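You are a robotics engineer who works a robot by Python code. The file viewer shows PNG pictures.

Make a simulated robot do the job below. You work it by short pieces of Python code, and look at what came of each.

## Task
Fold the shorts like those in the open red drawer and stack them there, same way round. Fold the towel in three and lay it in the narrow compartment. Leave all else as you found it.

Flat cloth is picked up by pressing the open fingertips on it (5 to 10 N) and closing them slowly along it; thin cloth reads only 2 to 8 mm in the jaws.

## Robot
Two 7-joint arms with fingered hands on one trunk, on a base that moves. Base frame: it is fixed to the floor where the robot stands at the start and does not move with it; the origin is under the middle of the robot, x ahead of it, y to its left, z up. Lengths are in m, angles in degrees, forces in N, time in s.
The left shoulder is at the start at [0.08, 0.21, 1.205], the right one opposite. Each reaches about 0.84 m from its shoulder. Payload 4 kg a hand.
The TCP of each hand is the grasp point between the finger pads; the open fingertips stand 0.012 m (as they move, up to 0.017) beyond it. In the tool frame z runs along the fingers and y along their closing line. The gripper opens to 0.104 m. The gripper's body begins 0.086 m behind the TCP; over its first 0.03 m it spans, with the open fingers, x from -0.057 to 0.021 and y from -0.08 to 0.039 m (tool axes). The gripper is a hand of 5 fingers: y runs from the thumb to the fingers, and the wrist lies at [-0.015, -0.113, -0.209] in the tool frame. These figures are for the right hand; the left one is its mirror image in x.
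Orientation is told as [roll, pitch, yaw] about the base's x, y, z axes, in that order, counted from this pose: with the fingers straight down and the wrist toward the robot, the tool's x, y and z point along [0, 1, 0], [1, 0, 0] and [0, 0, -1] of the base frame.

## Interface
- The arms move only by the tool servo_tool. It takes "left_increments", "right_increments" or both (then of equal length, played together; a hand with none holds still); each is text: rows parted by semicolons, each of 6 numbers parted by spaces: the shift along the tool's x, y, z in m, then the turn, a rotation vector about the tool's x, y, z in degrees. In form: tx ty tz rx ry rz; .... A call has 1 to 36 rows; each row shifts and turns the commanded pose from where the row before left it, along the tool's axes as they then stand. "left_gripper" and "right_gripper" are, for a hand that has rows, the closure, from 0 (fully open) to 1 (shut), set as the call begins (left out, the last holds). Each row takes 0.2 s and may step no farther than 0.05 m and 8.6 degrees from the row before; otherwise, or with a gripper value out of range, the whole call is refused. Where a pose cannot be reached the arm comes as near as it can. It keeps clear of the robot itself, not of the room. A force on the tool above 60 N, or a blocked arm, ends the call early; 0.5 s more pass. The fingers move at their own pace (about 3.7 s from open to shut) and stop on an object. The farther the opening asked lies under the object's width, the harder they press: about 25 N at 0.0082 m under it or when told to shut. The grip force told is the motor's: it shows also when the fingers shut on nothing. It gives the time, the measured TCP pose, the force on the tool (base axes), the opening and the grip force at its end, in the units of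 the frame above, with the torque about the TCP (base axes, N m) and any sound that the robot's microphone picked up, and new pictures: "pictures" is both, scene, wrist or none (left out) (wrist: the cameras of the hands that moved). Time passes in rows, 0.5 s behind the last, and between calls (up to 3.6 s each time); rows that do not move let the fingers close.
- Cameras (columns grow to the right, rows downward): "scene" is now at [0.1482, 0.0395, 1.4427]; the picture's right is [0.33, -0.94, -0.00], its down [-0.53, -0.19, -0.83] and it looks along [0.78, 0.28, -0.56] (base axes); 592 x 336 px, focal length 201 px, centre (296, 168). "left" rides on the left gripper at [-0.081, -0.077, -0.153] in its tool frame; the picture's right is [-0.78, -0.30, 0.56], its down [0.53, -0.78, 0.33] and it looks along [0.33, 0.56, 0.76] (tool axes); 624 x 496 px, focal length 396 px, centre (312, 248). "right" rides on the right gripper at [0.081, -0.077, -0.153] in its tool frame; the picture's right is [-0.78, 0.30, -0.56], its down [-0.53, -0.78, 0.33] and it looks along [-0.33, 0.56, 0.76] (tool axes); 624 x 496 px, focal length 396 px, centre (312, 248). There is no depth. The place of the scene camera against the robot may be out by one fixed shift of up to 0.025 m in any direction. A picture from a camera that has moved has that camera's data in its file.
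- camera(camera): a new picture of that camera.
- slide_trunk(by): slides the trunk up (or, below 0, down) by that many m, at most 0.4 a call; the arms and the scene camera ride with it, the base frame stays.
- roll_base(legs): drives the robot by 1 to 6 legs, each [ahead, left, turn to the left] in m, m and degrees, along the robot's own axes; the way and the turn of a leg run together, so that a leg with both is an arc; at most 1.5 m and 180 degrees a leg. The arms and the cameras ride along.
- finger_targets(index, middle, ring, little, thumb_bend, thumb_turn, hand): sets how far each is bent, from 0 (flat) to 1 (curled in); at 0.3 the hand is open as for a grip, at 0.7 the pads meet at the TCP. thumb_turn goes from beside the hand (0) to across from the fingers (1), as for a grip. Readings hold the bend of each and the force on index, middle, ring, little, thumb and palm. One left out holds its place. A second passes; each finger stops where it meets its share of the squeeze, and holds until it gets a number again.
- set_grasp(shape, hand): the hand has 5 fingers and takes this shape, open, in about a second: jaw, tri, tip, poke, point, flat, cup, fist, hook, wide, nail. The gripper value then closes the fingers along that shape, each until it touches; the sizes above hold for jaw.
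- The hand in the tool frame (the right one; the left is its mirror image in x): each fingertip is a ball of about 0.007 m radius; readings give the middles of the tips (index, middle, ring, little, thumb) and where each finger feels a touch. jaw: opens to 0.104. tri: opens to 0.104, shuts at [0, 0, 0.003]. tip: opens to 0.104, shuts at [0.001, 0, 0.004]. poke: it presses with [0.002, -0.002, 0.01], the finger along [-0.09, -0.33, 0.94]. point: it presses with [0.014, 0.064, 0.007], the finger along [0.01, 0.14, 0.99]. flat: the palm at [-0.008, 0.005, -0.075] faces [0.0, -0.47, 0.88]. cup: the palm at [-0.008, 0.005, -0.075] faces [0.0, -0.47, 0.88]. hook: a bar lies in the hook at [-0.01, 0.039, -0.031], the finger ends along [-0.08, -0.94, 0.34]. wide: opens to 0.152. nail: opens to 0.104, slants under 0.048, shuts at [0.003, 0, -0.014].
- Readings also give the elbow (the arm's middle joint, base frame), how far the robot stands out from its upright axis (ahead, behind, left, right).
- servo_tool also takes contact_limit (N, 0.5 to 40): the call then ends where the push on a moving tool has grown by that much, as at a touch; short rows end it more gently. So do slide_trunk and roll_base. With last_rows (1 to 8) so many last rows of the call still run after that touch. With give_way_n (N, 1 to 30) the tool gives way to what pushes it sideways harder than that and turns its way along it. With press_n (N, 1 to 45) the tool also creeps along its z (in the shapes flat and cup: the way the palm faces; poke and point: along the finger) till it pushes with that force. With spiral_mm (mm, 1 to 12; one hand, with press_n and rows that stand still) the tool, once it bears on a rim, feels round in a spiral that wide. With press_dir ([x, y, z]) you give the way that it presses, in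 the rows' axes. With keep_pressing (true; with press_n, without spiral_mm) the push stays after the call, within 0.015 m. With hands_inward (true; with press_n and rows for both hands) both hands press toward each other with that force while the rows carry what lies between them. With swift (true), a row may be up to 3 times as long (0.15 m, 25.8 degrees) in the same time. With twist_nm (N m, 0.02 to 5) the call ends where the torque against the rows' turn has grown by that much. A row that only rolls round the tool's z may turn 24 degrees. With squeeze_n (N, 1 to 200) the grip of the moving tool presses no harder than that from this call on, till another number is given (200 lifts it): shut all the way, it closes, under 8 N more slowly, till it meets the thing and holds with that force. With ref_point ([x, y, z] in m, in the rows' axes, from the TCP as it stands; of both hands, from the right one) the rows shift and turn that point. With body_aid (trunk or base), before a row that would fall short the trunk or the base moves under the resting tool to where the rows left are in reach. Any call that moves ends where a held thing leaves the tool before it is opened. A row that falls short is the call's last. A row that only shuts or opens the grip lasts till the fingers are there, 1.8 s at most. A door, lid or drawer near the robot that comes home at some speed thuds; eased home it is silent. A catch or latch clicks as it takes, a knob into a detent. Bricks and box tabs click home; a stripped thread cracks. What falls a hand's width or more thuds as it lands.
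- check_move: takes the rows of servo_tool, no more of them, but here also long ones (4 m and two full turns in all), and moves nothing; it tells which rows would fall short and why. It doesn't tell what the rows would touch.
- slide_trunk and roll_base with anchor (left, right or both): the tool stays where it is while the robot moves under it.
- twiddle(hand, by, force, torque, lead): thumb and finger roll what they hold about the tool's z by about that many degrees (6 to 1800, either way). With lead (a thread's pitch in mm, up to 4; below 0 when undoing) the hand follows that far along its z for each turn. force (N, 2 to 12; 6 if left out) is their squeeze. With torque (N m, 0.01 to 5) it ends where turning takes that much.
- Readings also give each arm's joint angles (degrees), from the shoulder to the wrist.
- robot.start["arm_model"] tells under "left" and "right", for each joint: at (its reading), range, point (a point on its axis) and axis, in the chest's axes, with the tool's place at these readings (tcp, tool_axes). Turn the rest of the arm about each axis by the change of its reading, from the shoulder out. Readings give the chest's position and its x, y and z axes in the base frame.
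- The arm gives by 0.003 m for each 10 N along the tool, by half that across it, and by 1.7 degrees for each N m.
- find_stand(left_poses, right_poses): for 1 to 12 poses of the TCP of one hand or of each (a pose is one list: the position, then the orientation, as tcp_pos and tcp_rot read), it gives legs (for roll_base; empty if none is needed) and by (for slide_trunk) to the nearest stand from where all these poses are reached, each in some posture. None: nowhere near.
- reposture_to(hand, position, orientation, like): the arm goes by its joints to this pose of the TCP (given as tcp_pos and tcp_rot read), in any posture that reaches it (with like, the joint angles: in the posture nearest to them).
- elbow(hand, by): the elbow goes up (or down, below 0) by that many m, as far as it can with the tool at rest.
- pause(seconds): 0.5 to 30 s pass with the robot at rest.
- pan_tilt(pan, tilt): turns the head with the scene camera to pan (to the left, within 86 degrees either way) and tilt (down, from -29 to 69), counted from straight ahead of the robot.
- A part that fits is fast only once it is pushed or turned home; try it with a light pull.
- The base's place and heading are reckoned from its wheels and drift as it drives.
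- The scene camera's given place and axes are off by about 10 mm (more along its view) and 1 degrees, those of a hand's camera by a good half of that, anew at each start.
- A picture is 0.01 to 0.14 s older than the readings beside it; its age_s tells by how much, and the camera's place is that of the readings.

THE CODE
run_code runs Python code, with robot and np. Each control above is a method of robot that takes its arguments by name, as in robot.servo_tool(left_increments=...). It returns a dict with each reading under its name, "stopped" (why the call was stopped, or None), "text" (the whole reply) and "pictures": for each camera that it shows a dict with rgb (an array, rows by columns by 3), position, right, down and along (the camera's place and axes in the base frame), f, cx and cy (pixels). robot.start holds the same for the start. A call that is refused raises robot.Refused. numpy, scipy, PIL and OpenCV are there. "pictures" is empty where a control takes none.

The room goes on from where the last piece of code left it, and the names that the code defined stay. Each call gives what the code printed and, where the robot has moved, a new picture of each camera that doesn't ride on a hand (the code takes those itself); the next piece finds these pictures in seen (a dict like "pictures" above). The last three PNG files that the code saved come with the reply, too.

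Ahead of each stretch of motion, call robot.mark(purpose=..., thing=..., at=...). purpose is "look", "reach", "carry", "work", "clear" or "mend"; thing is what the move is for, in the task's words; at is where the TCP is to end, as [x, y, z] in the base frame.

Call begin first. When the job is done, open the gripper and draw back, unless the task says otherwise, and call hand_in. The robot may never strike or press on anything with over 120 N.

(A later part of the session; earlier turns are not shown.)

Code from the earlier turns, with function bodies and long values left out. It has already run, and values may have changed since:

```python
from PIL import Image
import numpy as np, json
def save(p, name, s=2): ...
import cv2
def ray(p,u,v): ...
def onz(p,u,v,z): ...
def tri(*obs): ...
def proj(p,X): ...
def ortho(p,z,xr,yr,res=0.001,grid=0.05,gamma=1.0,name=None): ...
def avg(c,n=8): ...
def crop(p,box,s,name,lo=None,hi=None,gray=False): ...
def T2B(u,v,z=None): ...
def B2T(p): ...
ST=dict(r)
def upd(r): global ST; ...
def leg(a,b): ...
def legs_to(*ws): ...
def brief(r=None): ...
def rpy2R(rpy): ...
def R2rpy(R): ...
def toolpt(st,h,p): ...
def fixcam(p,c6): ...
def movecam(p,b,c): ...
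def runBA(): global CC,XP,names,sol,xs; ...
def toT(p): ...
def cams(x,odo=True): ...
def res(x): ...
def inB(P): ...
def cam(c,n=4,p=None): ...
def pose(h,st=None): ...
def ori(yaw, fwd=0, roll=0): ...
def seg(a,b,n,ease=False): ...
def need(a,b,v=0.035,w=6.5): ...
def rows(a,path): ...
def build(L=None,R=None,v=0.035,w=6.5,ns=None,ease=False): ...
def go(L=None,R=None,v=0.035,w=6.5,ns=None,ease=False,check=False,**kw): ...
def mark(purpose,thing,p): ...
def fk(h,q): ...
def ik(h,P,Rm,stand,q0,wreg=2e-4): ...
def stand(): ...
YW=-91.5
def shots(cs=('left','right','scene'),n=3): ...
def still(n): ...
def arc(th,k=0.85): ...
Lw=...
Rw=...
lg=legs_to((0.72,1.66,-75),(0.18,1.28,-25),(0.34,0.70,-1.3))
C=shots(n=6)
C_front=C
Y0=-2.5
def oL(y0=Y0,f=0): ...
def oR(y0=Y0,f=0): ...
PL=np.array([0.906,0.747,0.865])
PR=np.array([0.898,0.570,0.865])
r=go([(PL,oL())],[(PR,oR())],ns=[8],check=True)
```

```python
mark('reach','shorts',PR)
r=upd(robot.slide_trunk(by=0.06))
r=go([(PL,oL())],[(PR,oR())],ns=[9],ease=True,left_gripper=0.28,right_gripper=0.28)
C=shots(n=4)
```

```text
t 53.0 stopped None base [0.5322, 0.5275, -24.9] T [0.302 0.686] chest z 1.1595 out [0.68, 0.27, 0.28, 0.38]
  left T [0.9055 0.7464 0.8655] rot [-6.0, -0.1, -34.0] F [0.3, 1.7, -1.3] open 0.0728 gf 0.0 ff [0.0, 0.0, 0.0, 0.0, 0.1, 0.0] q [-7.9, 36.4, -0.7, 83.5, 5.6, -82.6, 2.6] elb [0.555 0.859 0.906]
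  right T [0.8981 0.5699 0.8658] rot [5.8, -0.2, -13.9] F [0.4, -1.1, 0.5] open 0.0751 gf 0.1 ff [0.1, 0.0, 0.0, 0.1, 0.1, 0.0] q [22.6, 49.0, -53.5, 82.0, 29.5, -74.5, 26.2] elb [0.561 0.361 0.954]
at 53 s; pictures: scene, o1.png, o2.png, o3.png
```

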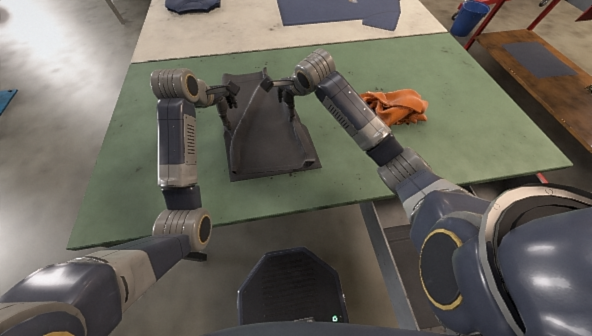

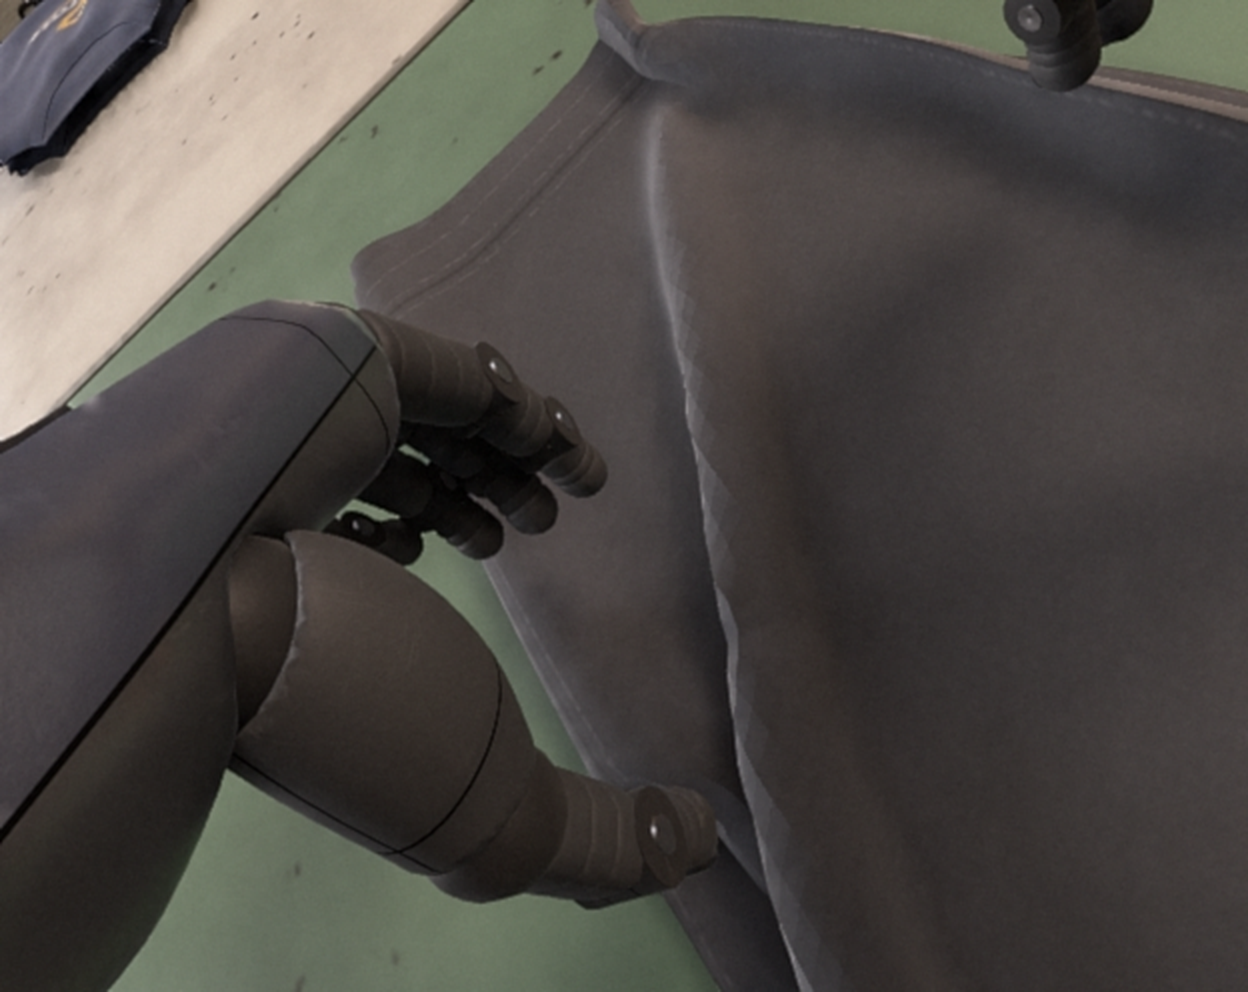

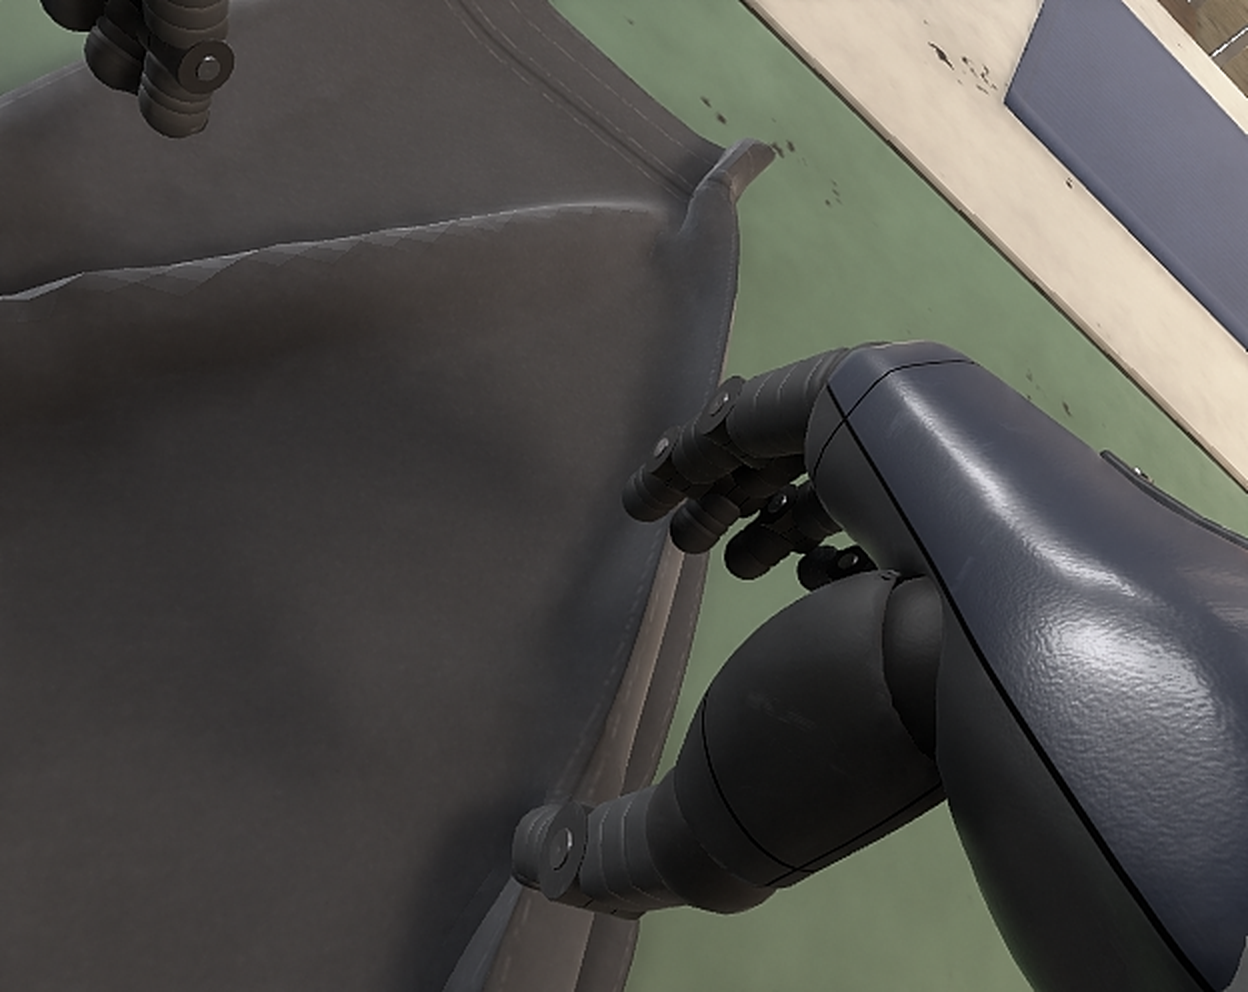

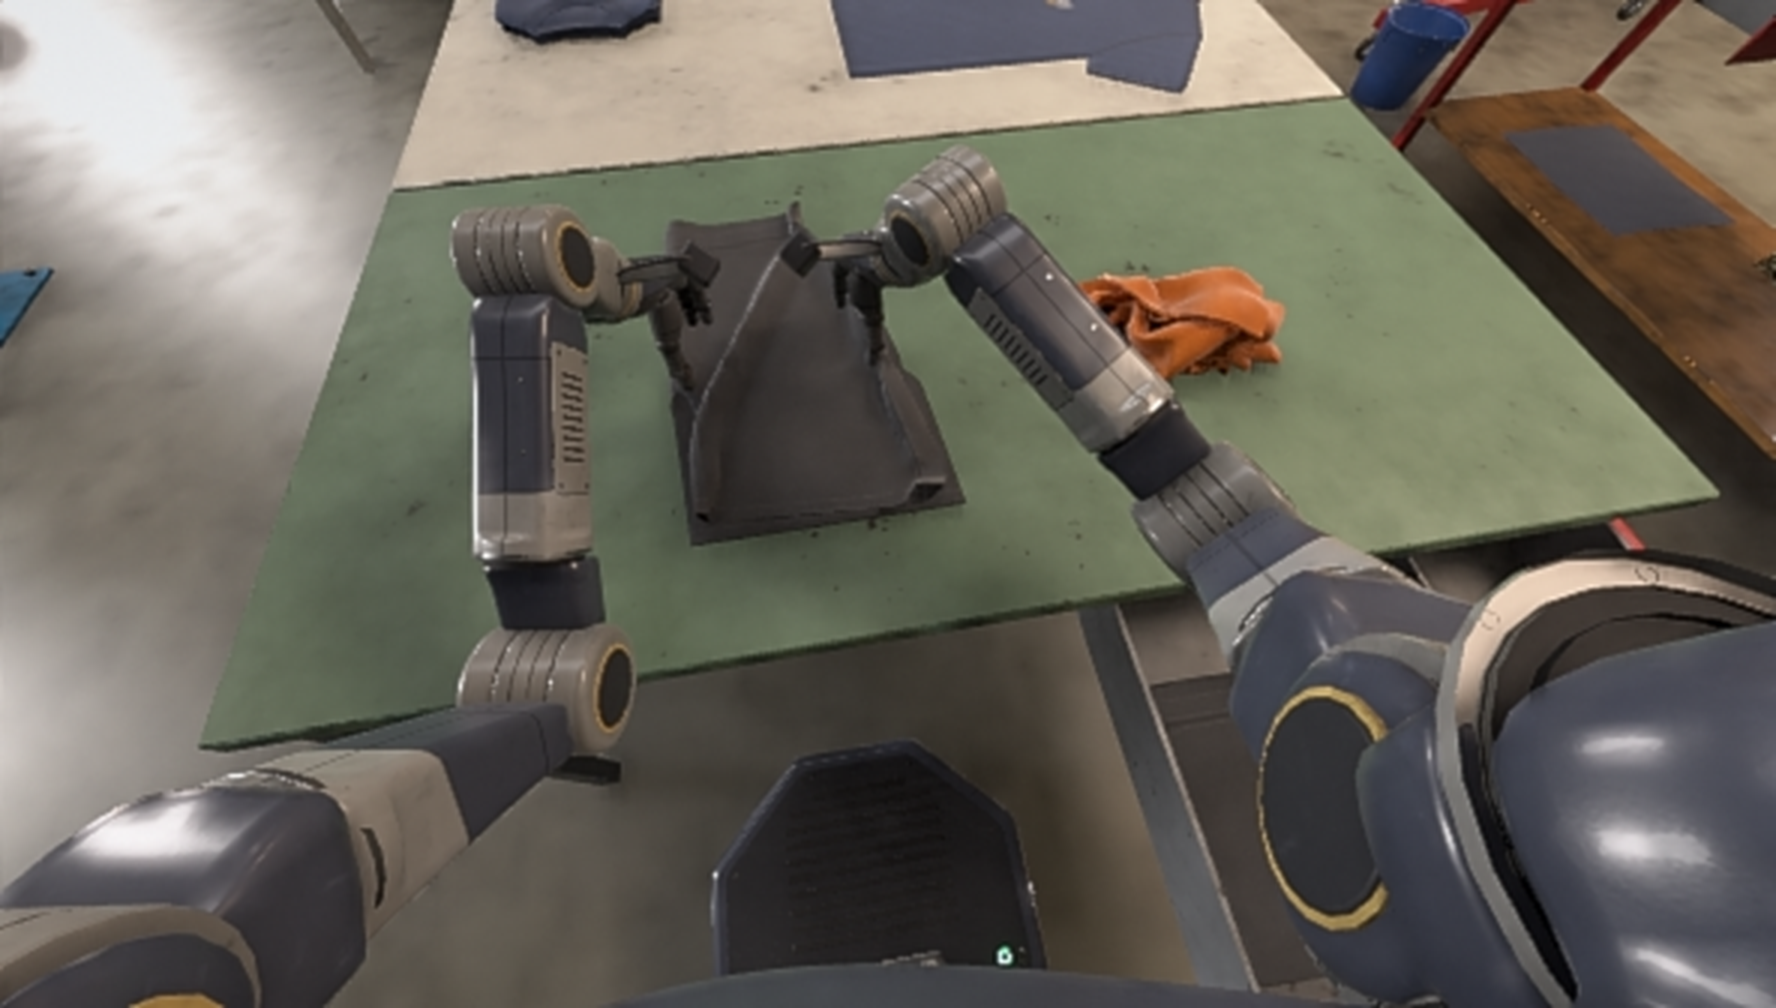

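```python
def tips(h,P=None,Rm=None):
    p,R_=pose(h); P=p if P is None else np.array(P); Rm=R_ if Rm is None else Rm
    return np.array([P+Rm@np.array(t) for t in ST[h+'_fingertips']])
def draw(p,pts,name,s=2,gamma=0.7):
    a=(255*(np.asarray(p['rgb'])/255.)**gamma).astype(np.uint8); a=cv2.resize(a,None,fx=s,fy=s,interpolation=cv2.INTER_CUBIC)
    for i,X in enumerate(pts):
        uv,z=proj(p,X)
        if z>0: cv2.circle(a,tuple(int(x) for x in uv*s),7,(255,0,0),2); cv2.putText(a,str(i),tuple(int(x)+8 for x in uv*s),0,0.6,(255,255,0),2)
    Image.fromarray(a).save(name)
tl=tips('left');tr=tips('right'); tl[:,2]=0.812; tr[:,2]=0.812
print(tl.round(3),tr.round(3))
draw(C['left'],np.r_[tl,tr],'o1.png'); draw(C['right'],np.r_[tl,tr],'o2.png')
print('band crease',tri((C['left'],640/2,70/2),(C['right'],693/2,193/2)))
print('ridge start',tri((C['left'],657/2,115/2),(C['right'],665/2,210/2)))
print('band corner top',tri((C['right'],774/2,152/2),(C_front['right'],393/2,133/2)))
print('ridge kink',tri((C['left'],735/2,655/2),(C['scene'],720/3,370/3)))
```

```text
[[0.948 0.73  0.812]
 [0.951 0.747 0.812]
 [0.955 0.764 0.812]
 [0.96  0.779 0.812]
 [0.862 0.756 0.812]] [[0.941 0.582 0.812]
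 [0.944 0.565 0.812]
 [0.947 0.548 0.812]
 [0.947 0.533 0.812]
 [0.854 0.564 0.812]]
band crease (array([1.1244, 0.6186, 0.8196]), [0.0008, 0.0008])
ridge start (array([1.12  , 0.6236, 0.8039]), [0.0015, 0.0015])
band corner top (array([1.1679, 0.5991, 0.8327]), [0.0015, 0.0015])
ridge kink (array([0.8898, 0.7273, 0.8421]), [0.0022, 0.0022])
at 53 s; pictures: o1.png, o2.png
```

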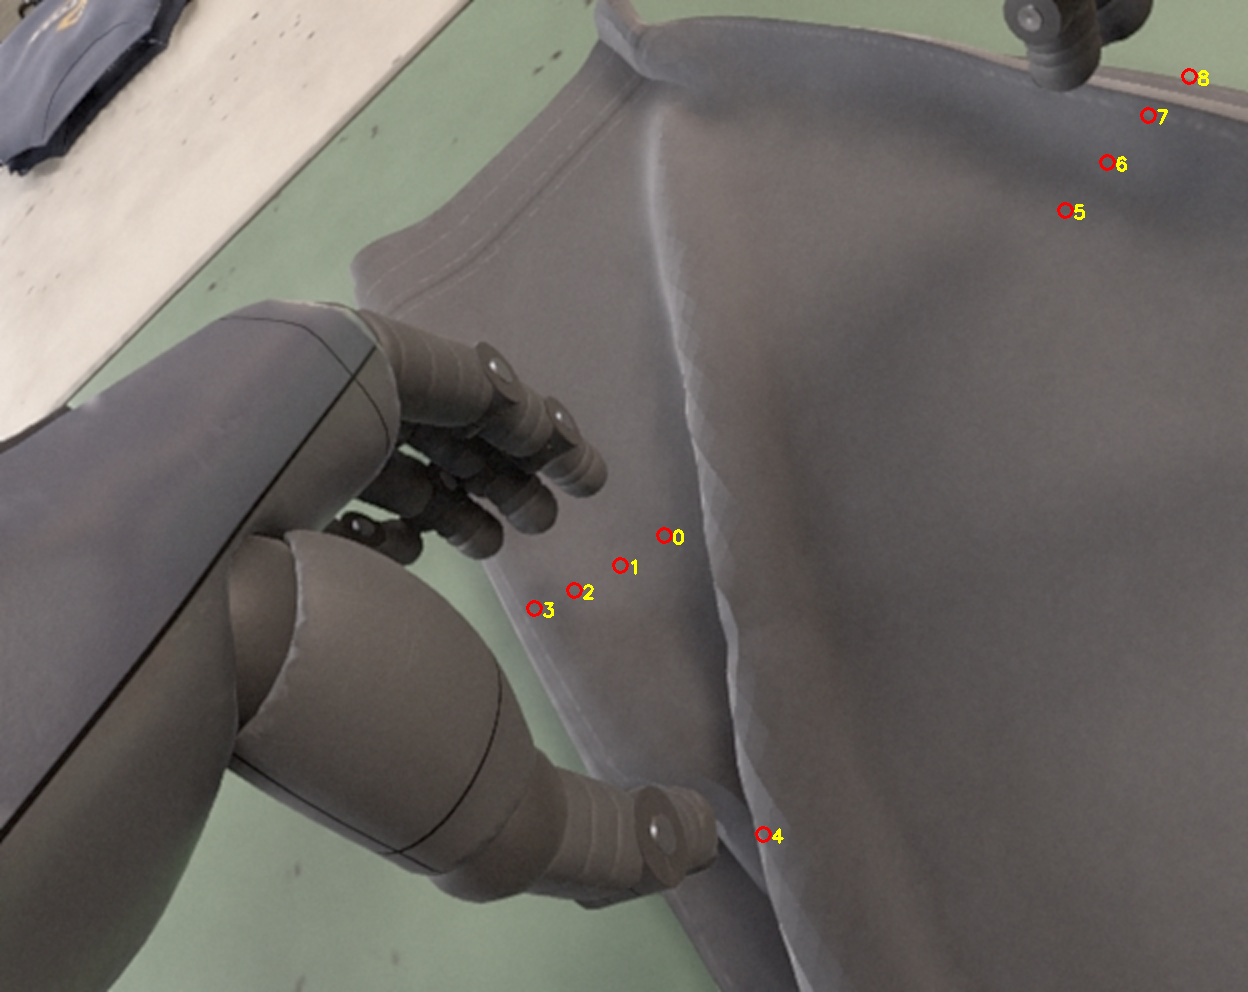

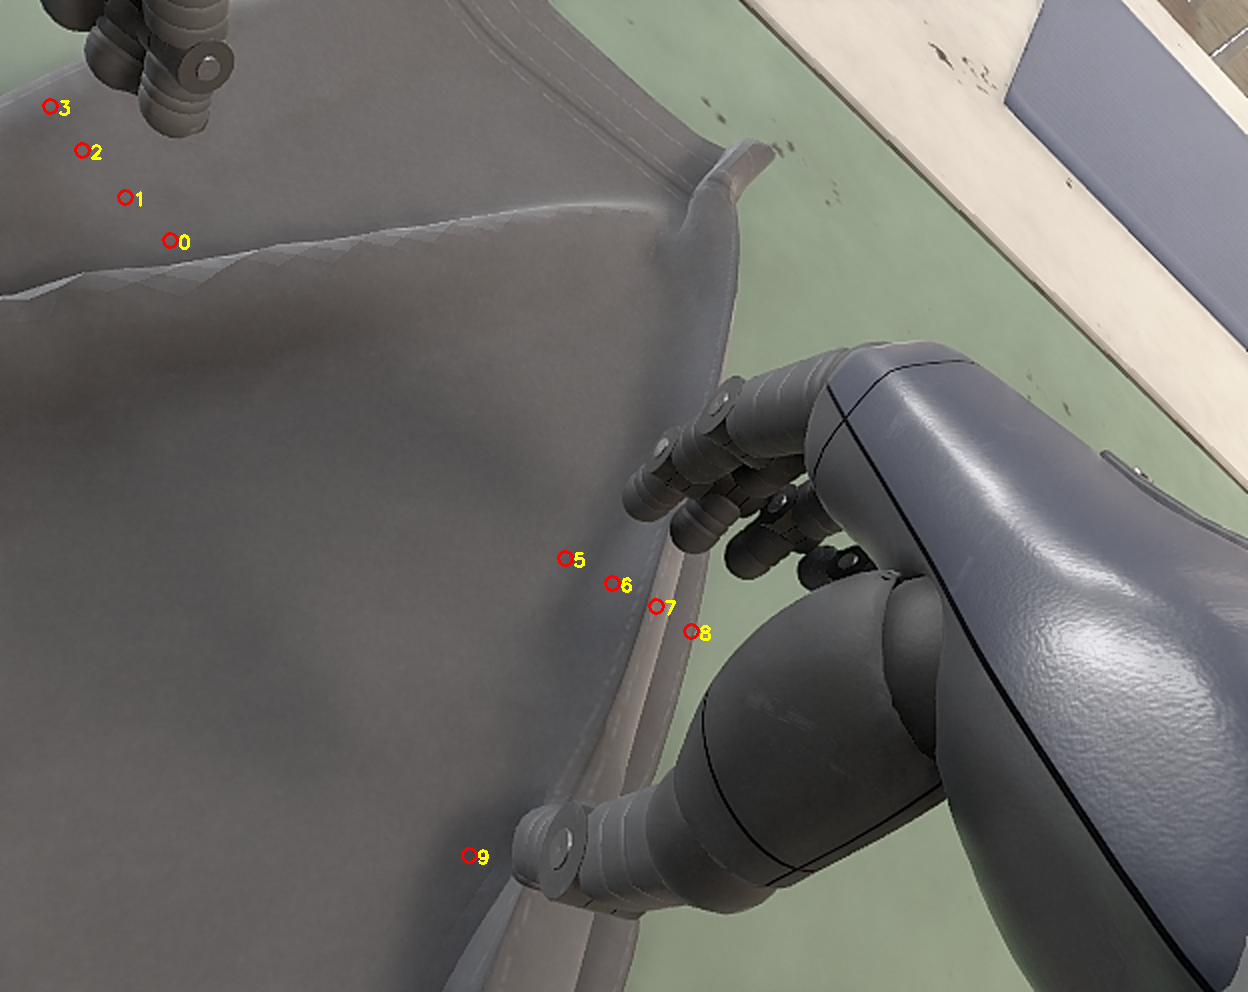

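```python
mark('reach','shorts',(0.898,0.570,0.815))
r=go([((0.906,0.731,0.845),oL()),((0.906,0.742,0.824),oL()),((0.906,0.742,0.824),oL())],[((0.898,0.576,0.845),oR()),((0.898,0.570,0.824),oR()),((0.898,0.570,0.824),oR())],ns=[2,2,6],press_n=8)
C=shots(('left','right'))
```

```text
t 55.5 stopped None base [0.5322, 0.5275, -24.9] T [0.302 0.686] chest z 1.1595 out [0.67, 0.27, 0.28, 0.38]
  left T [0.906  0.7408 0.8164] rot [-6.1, -0.2, -33.9] F [0.1, -1.6, 8.0] open 0.0683 gf 2.1 ff [0.0, 0.0, 0.0, 0.1, 0.0, 0.0] q [-8.3, 32.2, -1.0, 79.1, 5.5, -74.0, 2.5] elb [0.535 0.862 0.895]
  right T [0.897  0.5709 0.8166] rot [6.0, -0.1, -14.0] F [0.5, -0.1, 5.5] open 0.0751 gf 0.1 ff [0.0, 0.1, 0.0, 0.0, 0.0, 0.1] q [22.8, 43.9, -54.9, 78.2, 26.4, -67.6, 24.8] elb [0.544 0.369 0.935]
at 56 s; pictures: scene, o1.png, o2.png
```

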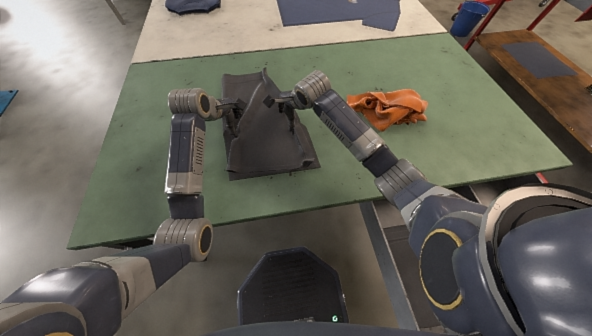

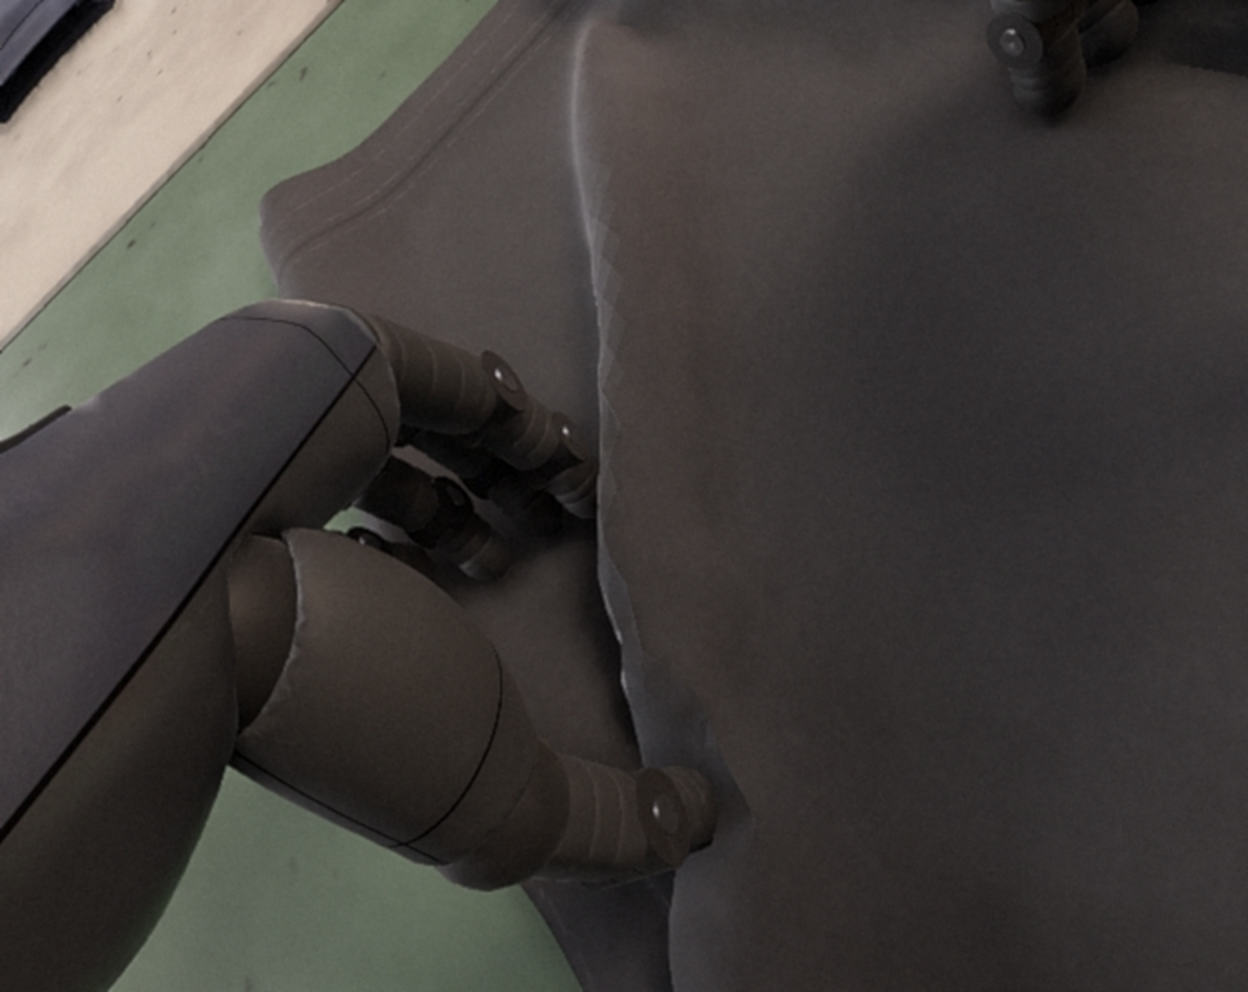

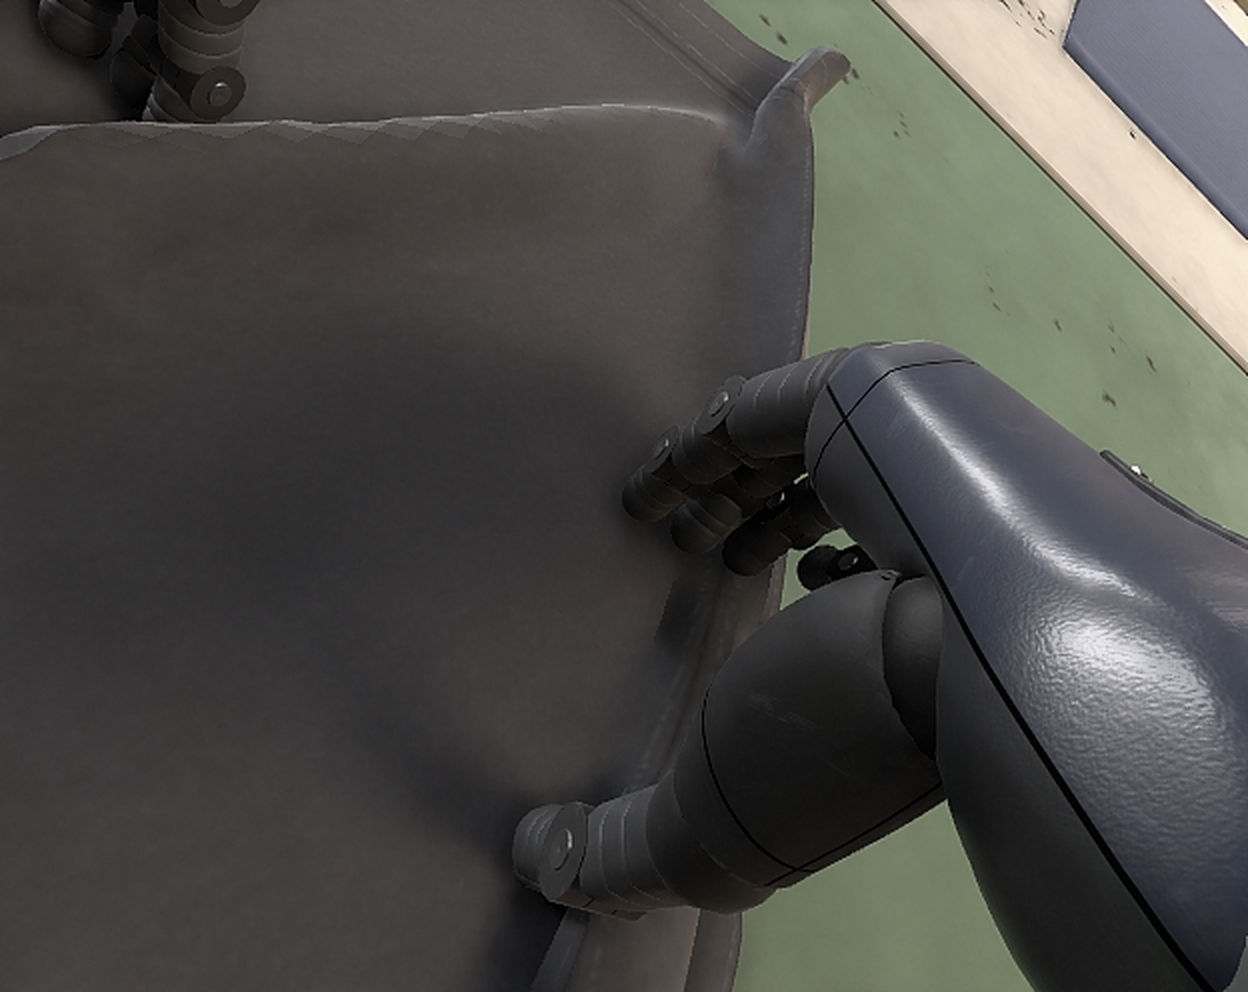

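```python
mark('work','shorts',(0.898,0.570,0.816))
r=upd(robot.servo_tool(left_increments=still(15),right_increments=still(15),left_gripper=1,right_gripper=1,press_n=8)); brief()
print(ST['left_fingertips'],ST['right_fingertips'])
C=shots()
```

```text
t 62.3 stopped None base [0.5322, 0.5275, -24.9] T [0.302 0.686] chest z 1.1595 out [0.66, 0.27, 0.28, 0.38]
  left T [0.9069 0.7416 0.819 ] rot [-6.1, -0.7, -33.9] F [1.9, -0.8, 8.1] open 0.002 gf 24.8 ff [0.0, 0.1, 0.0, 0.1, 0.2, 0.0] q [-8.3, 32.2, -1.0, 79.6, 5.5, -73.9, 2.4] elb [0.535 0.862 0.895]
  right T [0.8972 0.572  0.8163] rot [6.1, 0.0, -13.9] F [1.0, 1.0, 7.7] open 0.002 gf 24.8 ff [0.0, 0.0, 0.0, 0.0, 0.0, 0.1] q [22.7, 43.9, -54.8, 78.0, 26.6, -67.6, 24.7] elb [0.544 0.369 0.935]
[[-0.0047, 0.0118, 0.0047], [0.0121, 0.0077, 0.0033], [0.0279, 0.0036, 0.0008], [0.0432, 0.0037, -0.0121], [-0.0036, -0.0055, 0.0012]] [[0.0061, 0.0027, 0.003], [-0.0108, 0.0037, 0.0031], [-0.0284, 0.0009, 0.0014], [-0.043, 0.041, -0.0122], [0.0009, -0.0162, 0.0026]]
at 62 s; pictures: scene, o1.png, o2.png, o3.png
```

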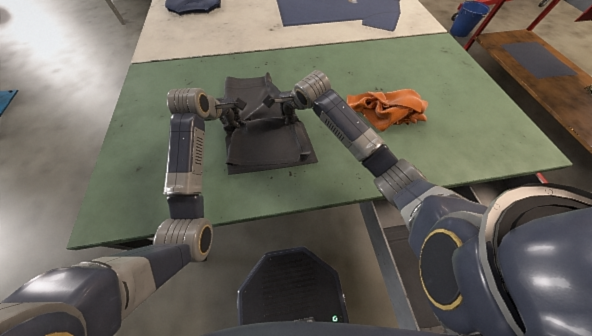

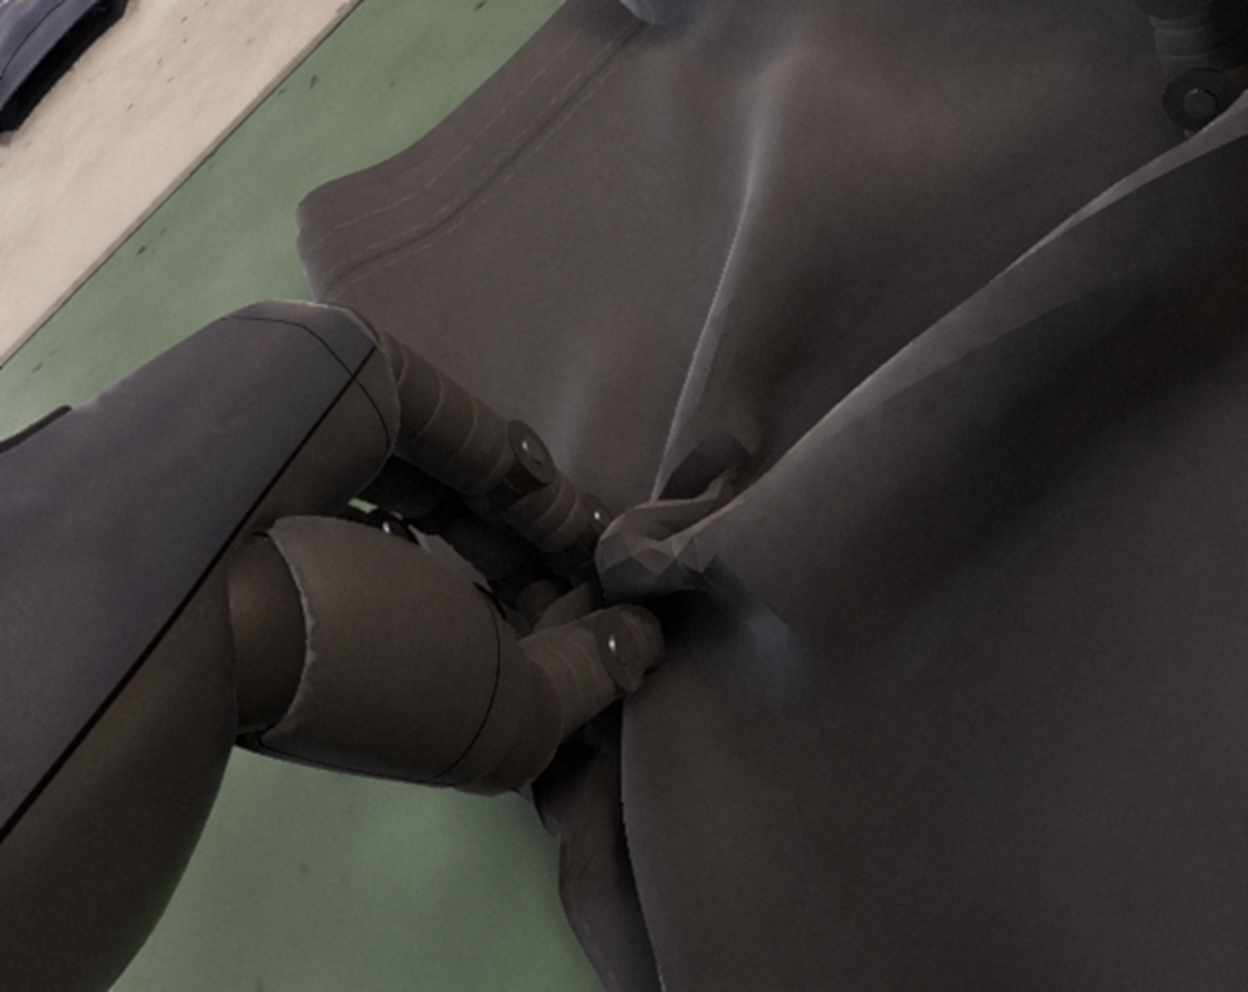

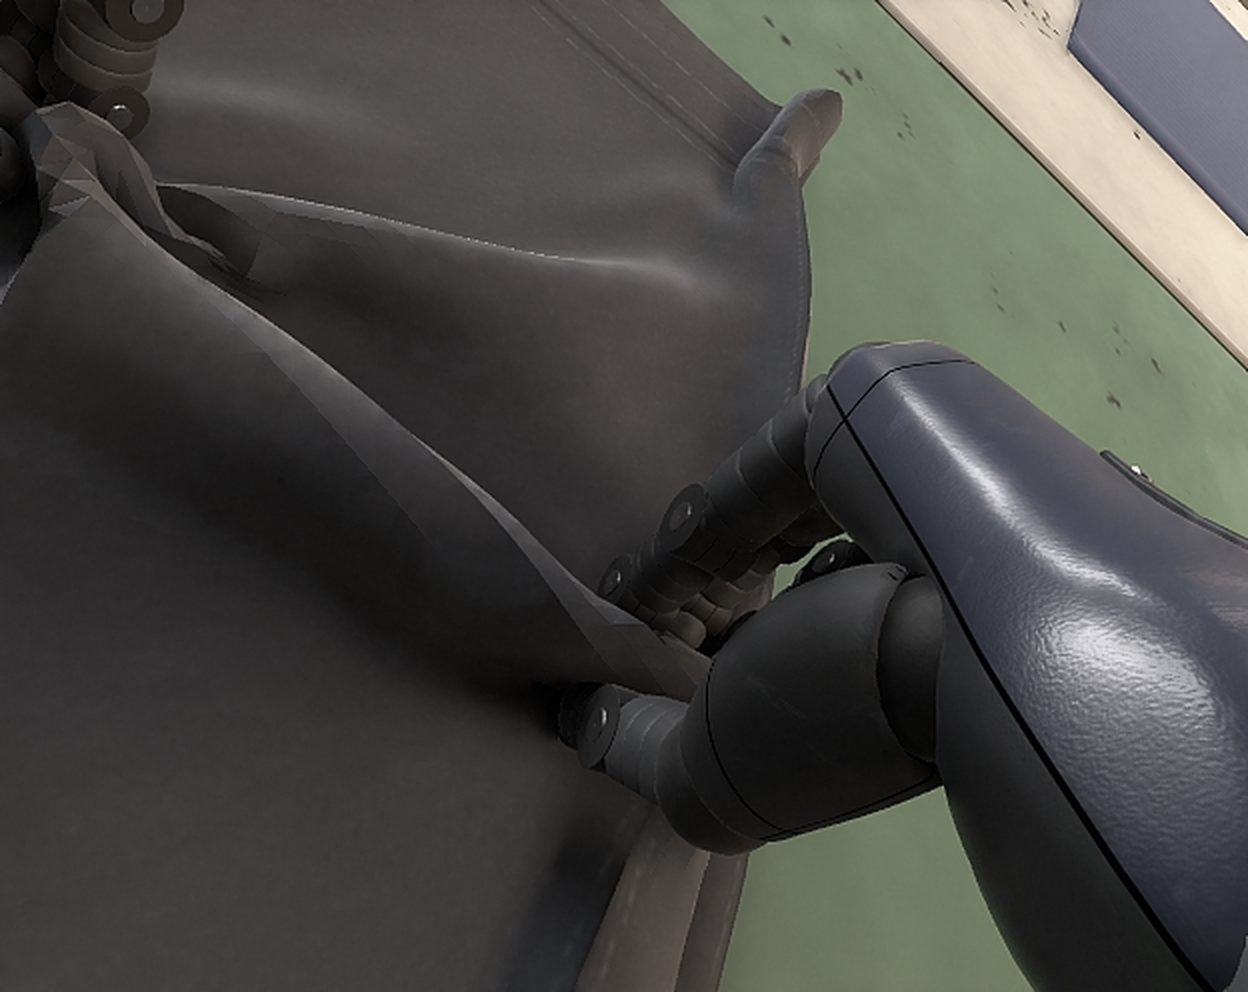

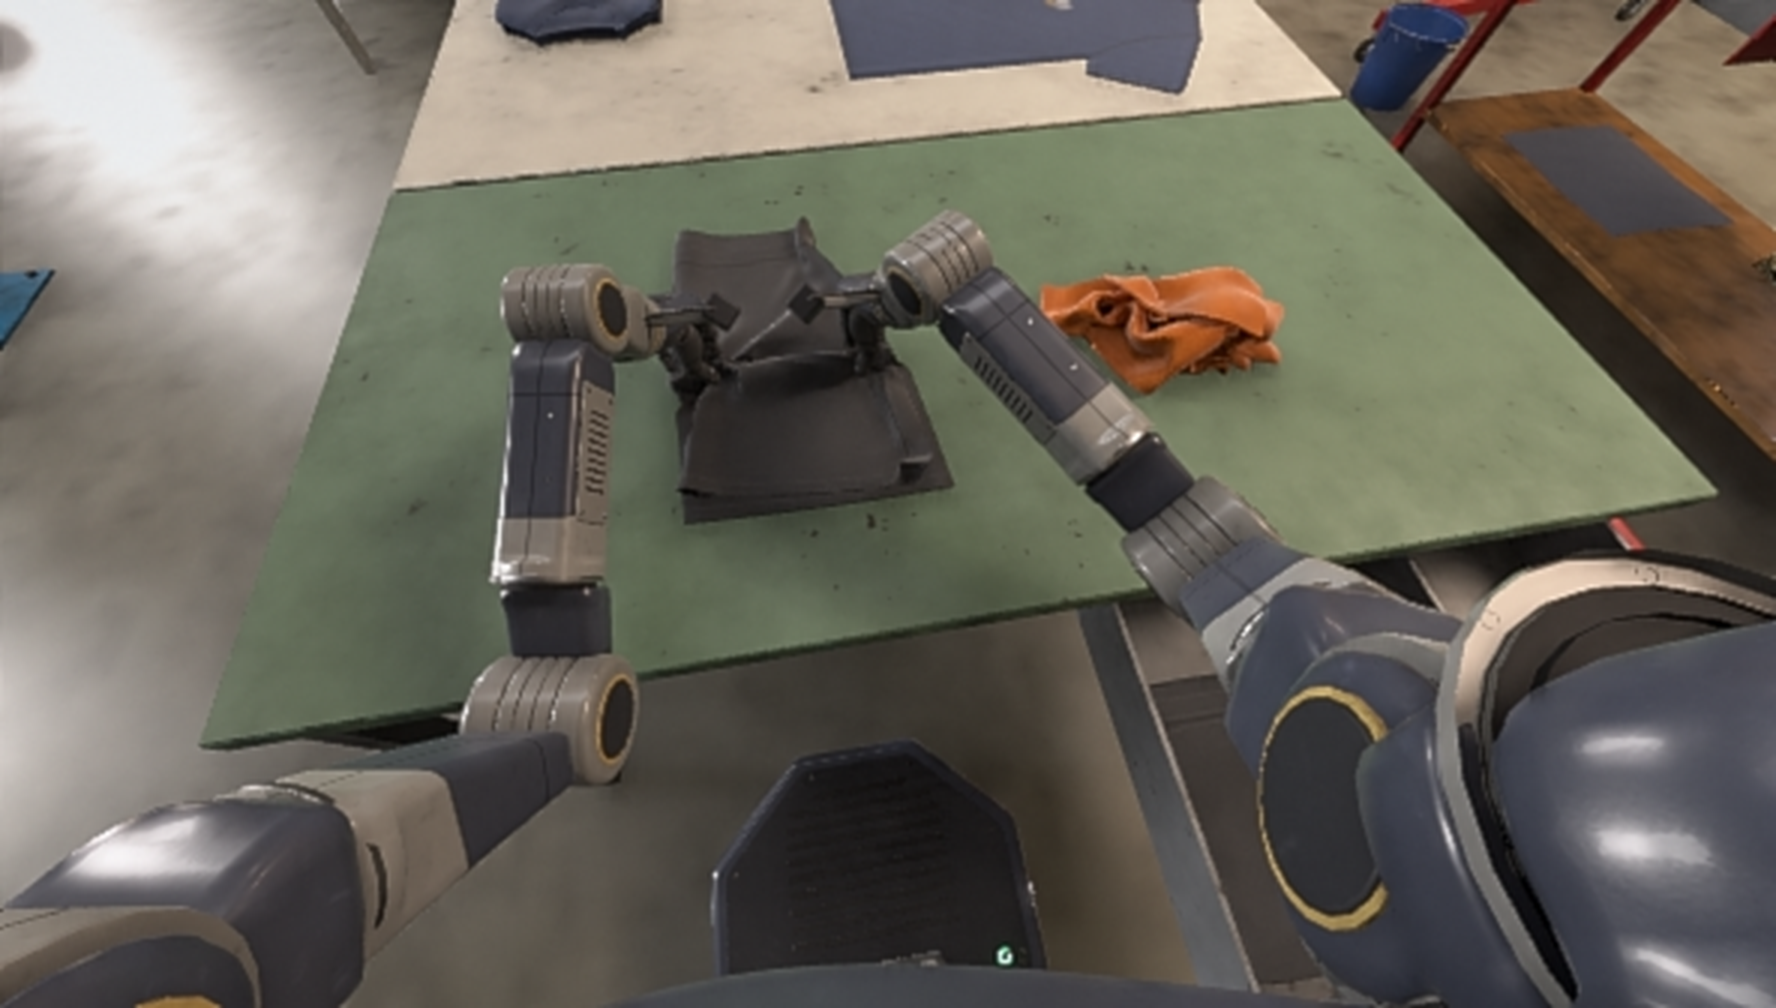

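```python
mark('carry','shorts',(0.898,0.570,0.93))
r=go([((0.906,0.742,0.84),oL()),((0.906,0.744,0.93),oL())],[((0.898,0.571,0.84),oR()),((0.898,0.569,0.93),oR())],ns=[3,5])
C=shots()
```

```text
t 64.4 stopped None base [0.5322, 0.5275, -24.9] T [0.302 0.686] chest z 1.1597 out [0.66, 0.27, 0.28, 0.38]
  left T [0.9059 0.7423 0.924 ] rot [-6.1, 0.9, -34.0] F [-0.3, -0.5, -1.6] open 0.0014 gf 25.4 ff [0.0, 0.0, 0.0, 0.1, 0.0, 0.1] q [-8.2, 44.2, -0.9, 84.5, 5.6, -92.2, 4.1] elb [0.586 0.852 0.931]
  right T [0.8982 0.5684 0.9266] rot [6.0, 0.2, -14.0] F [0.5, 1.7, -0.1] open 0.002 gf 25.2 ff [0.0, 0.0, 0.0, 0.0, 0.0, 0.0] q [20.7, 55.6, -49.1, 83.9, 33.6, -82.9, 26.9] elb [0.585 0.359 0.98 ]
at 64 s; pictures: scene, o1.png, o2.png, o3.png
```

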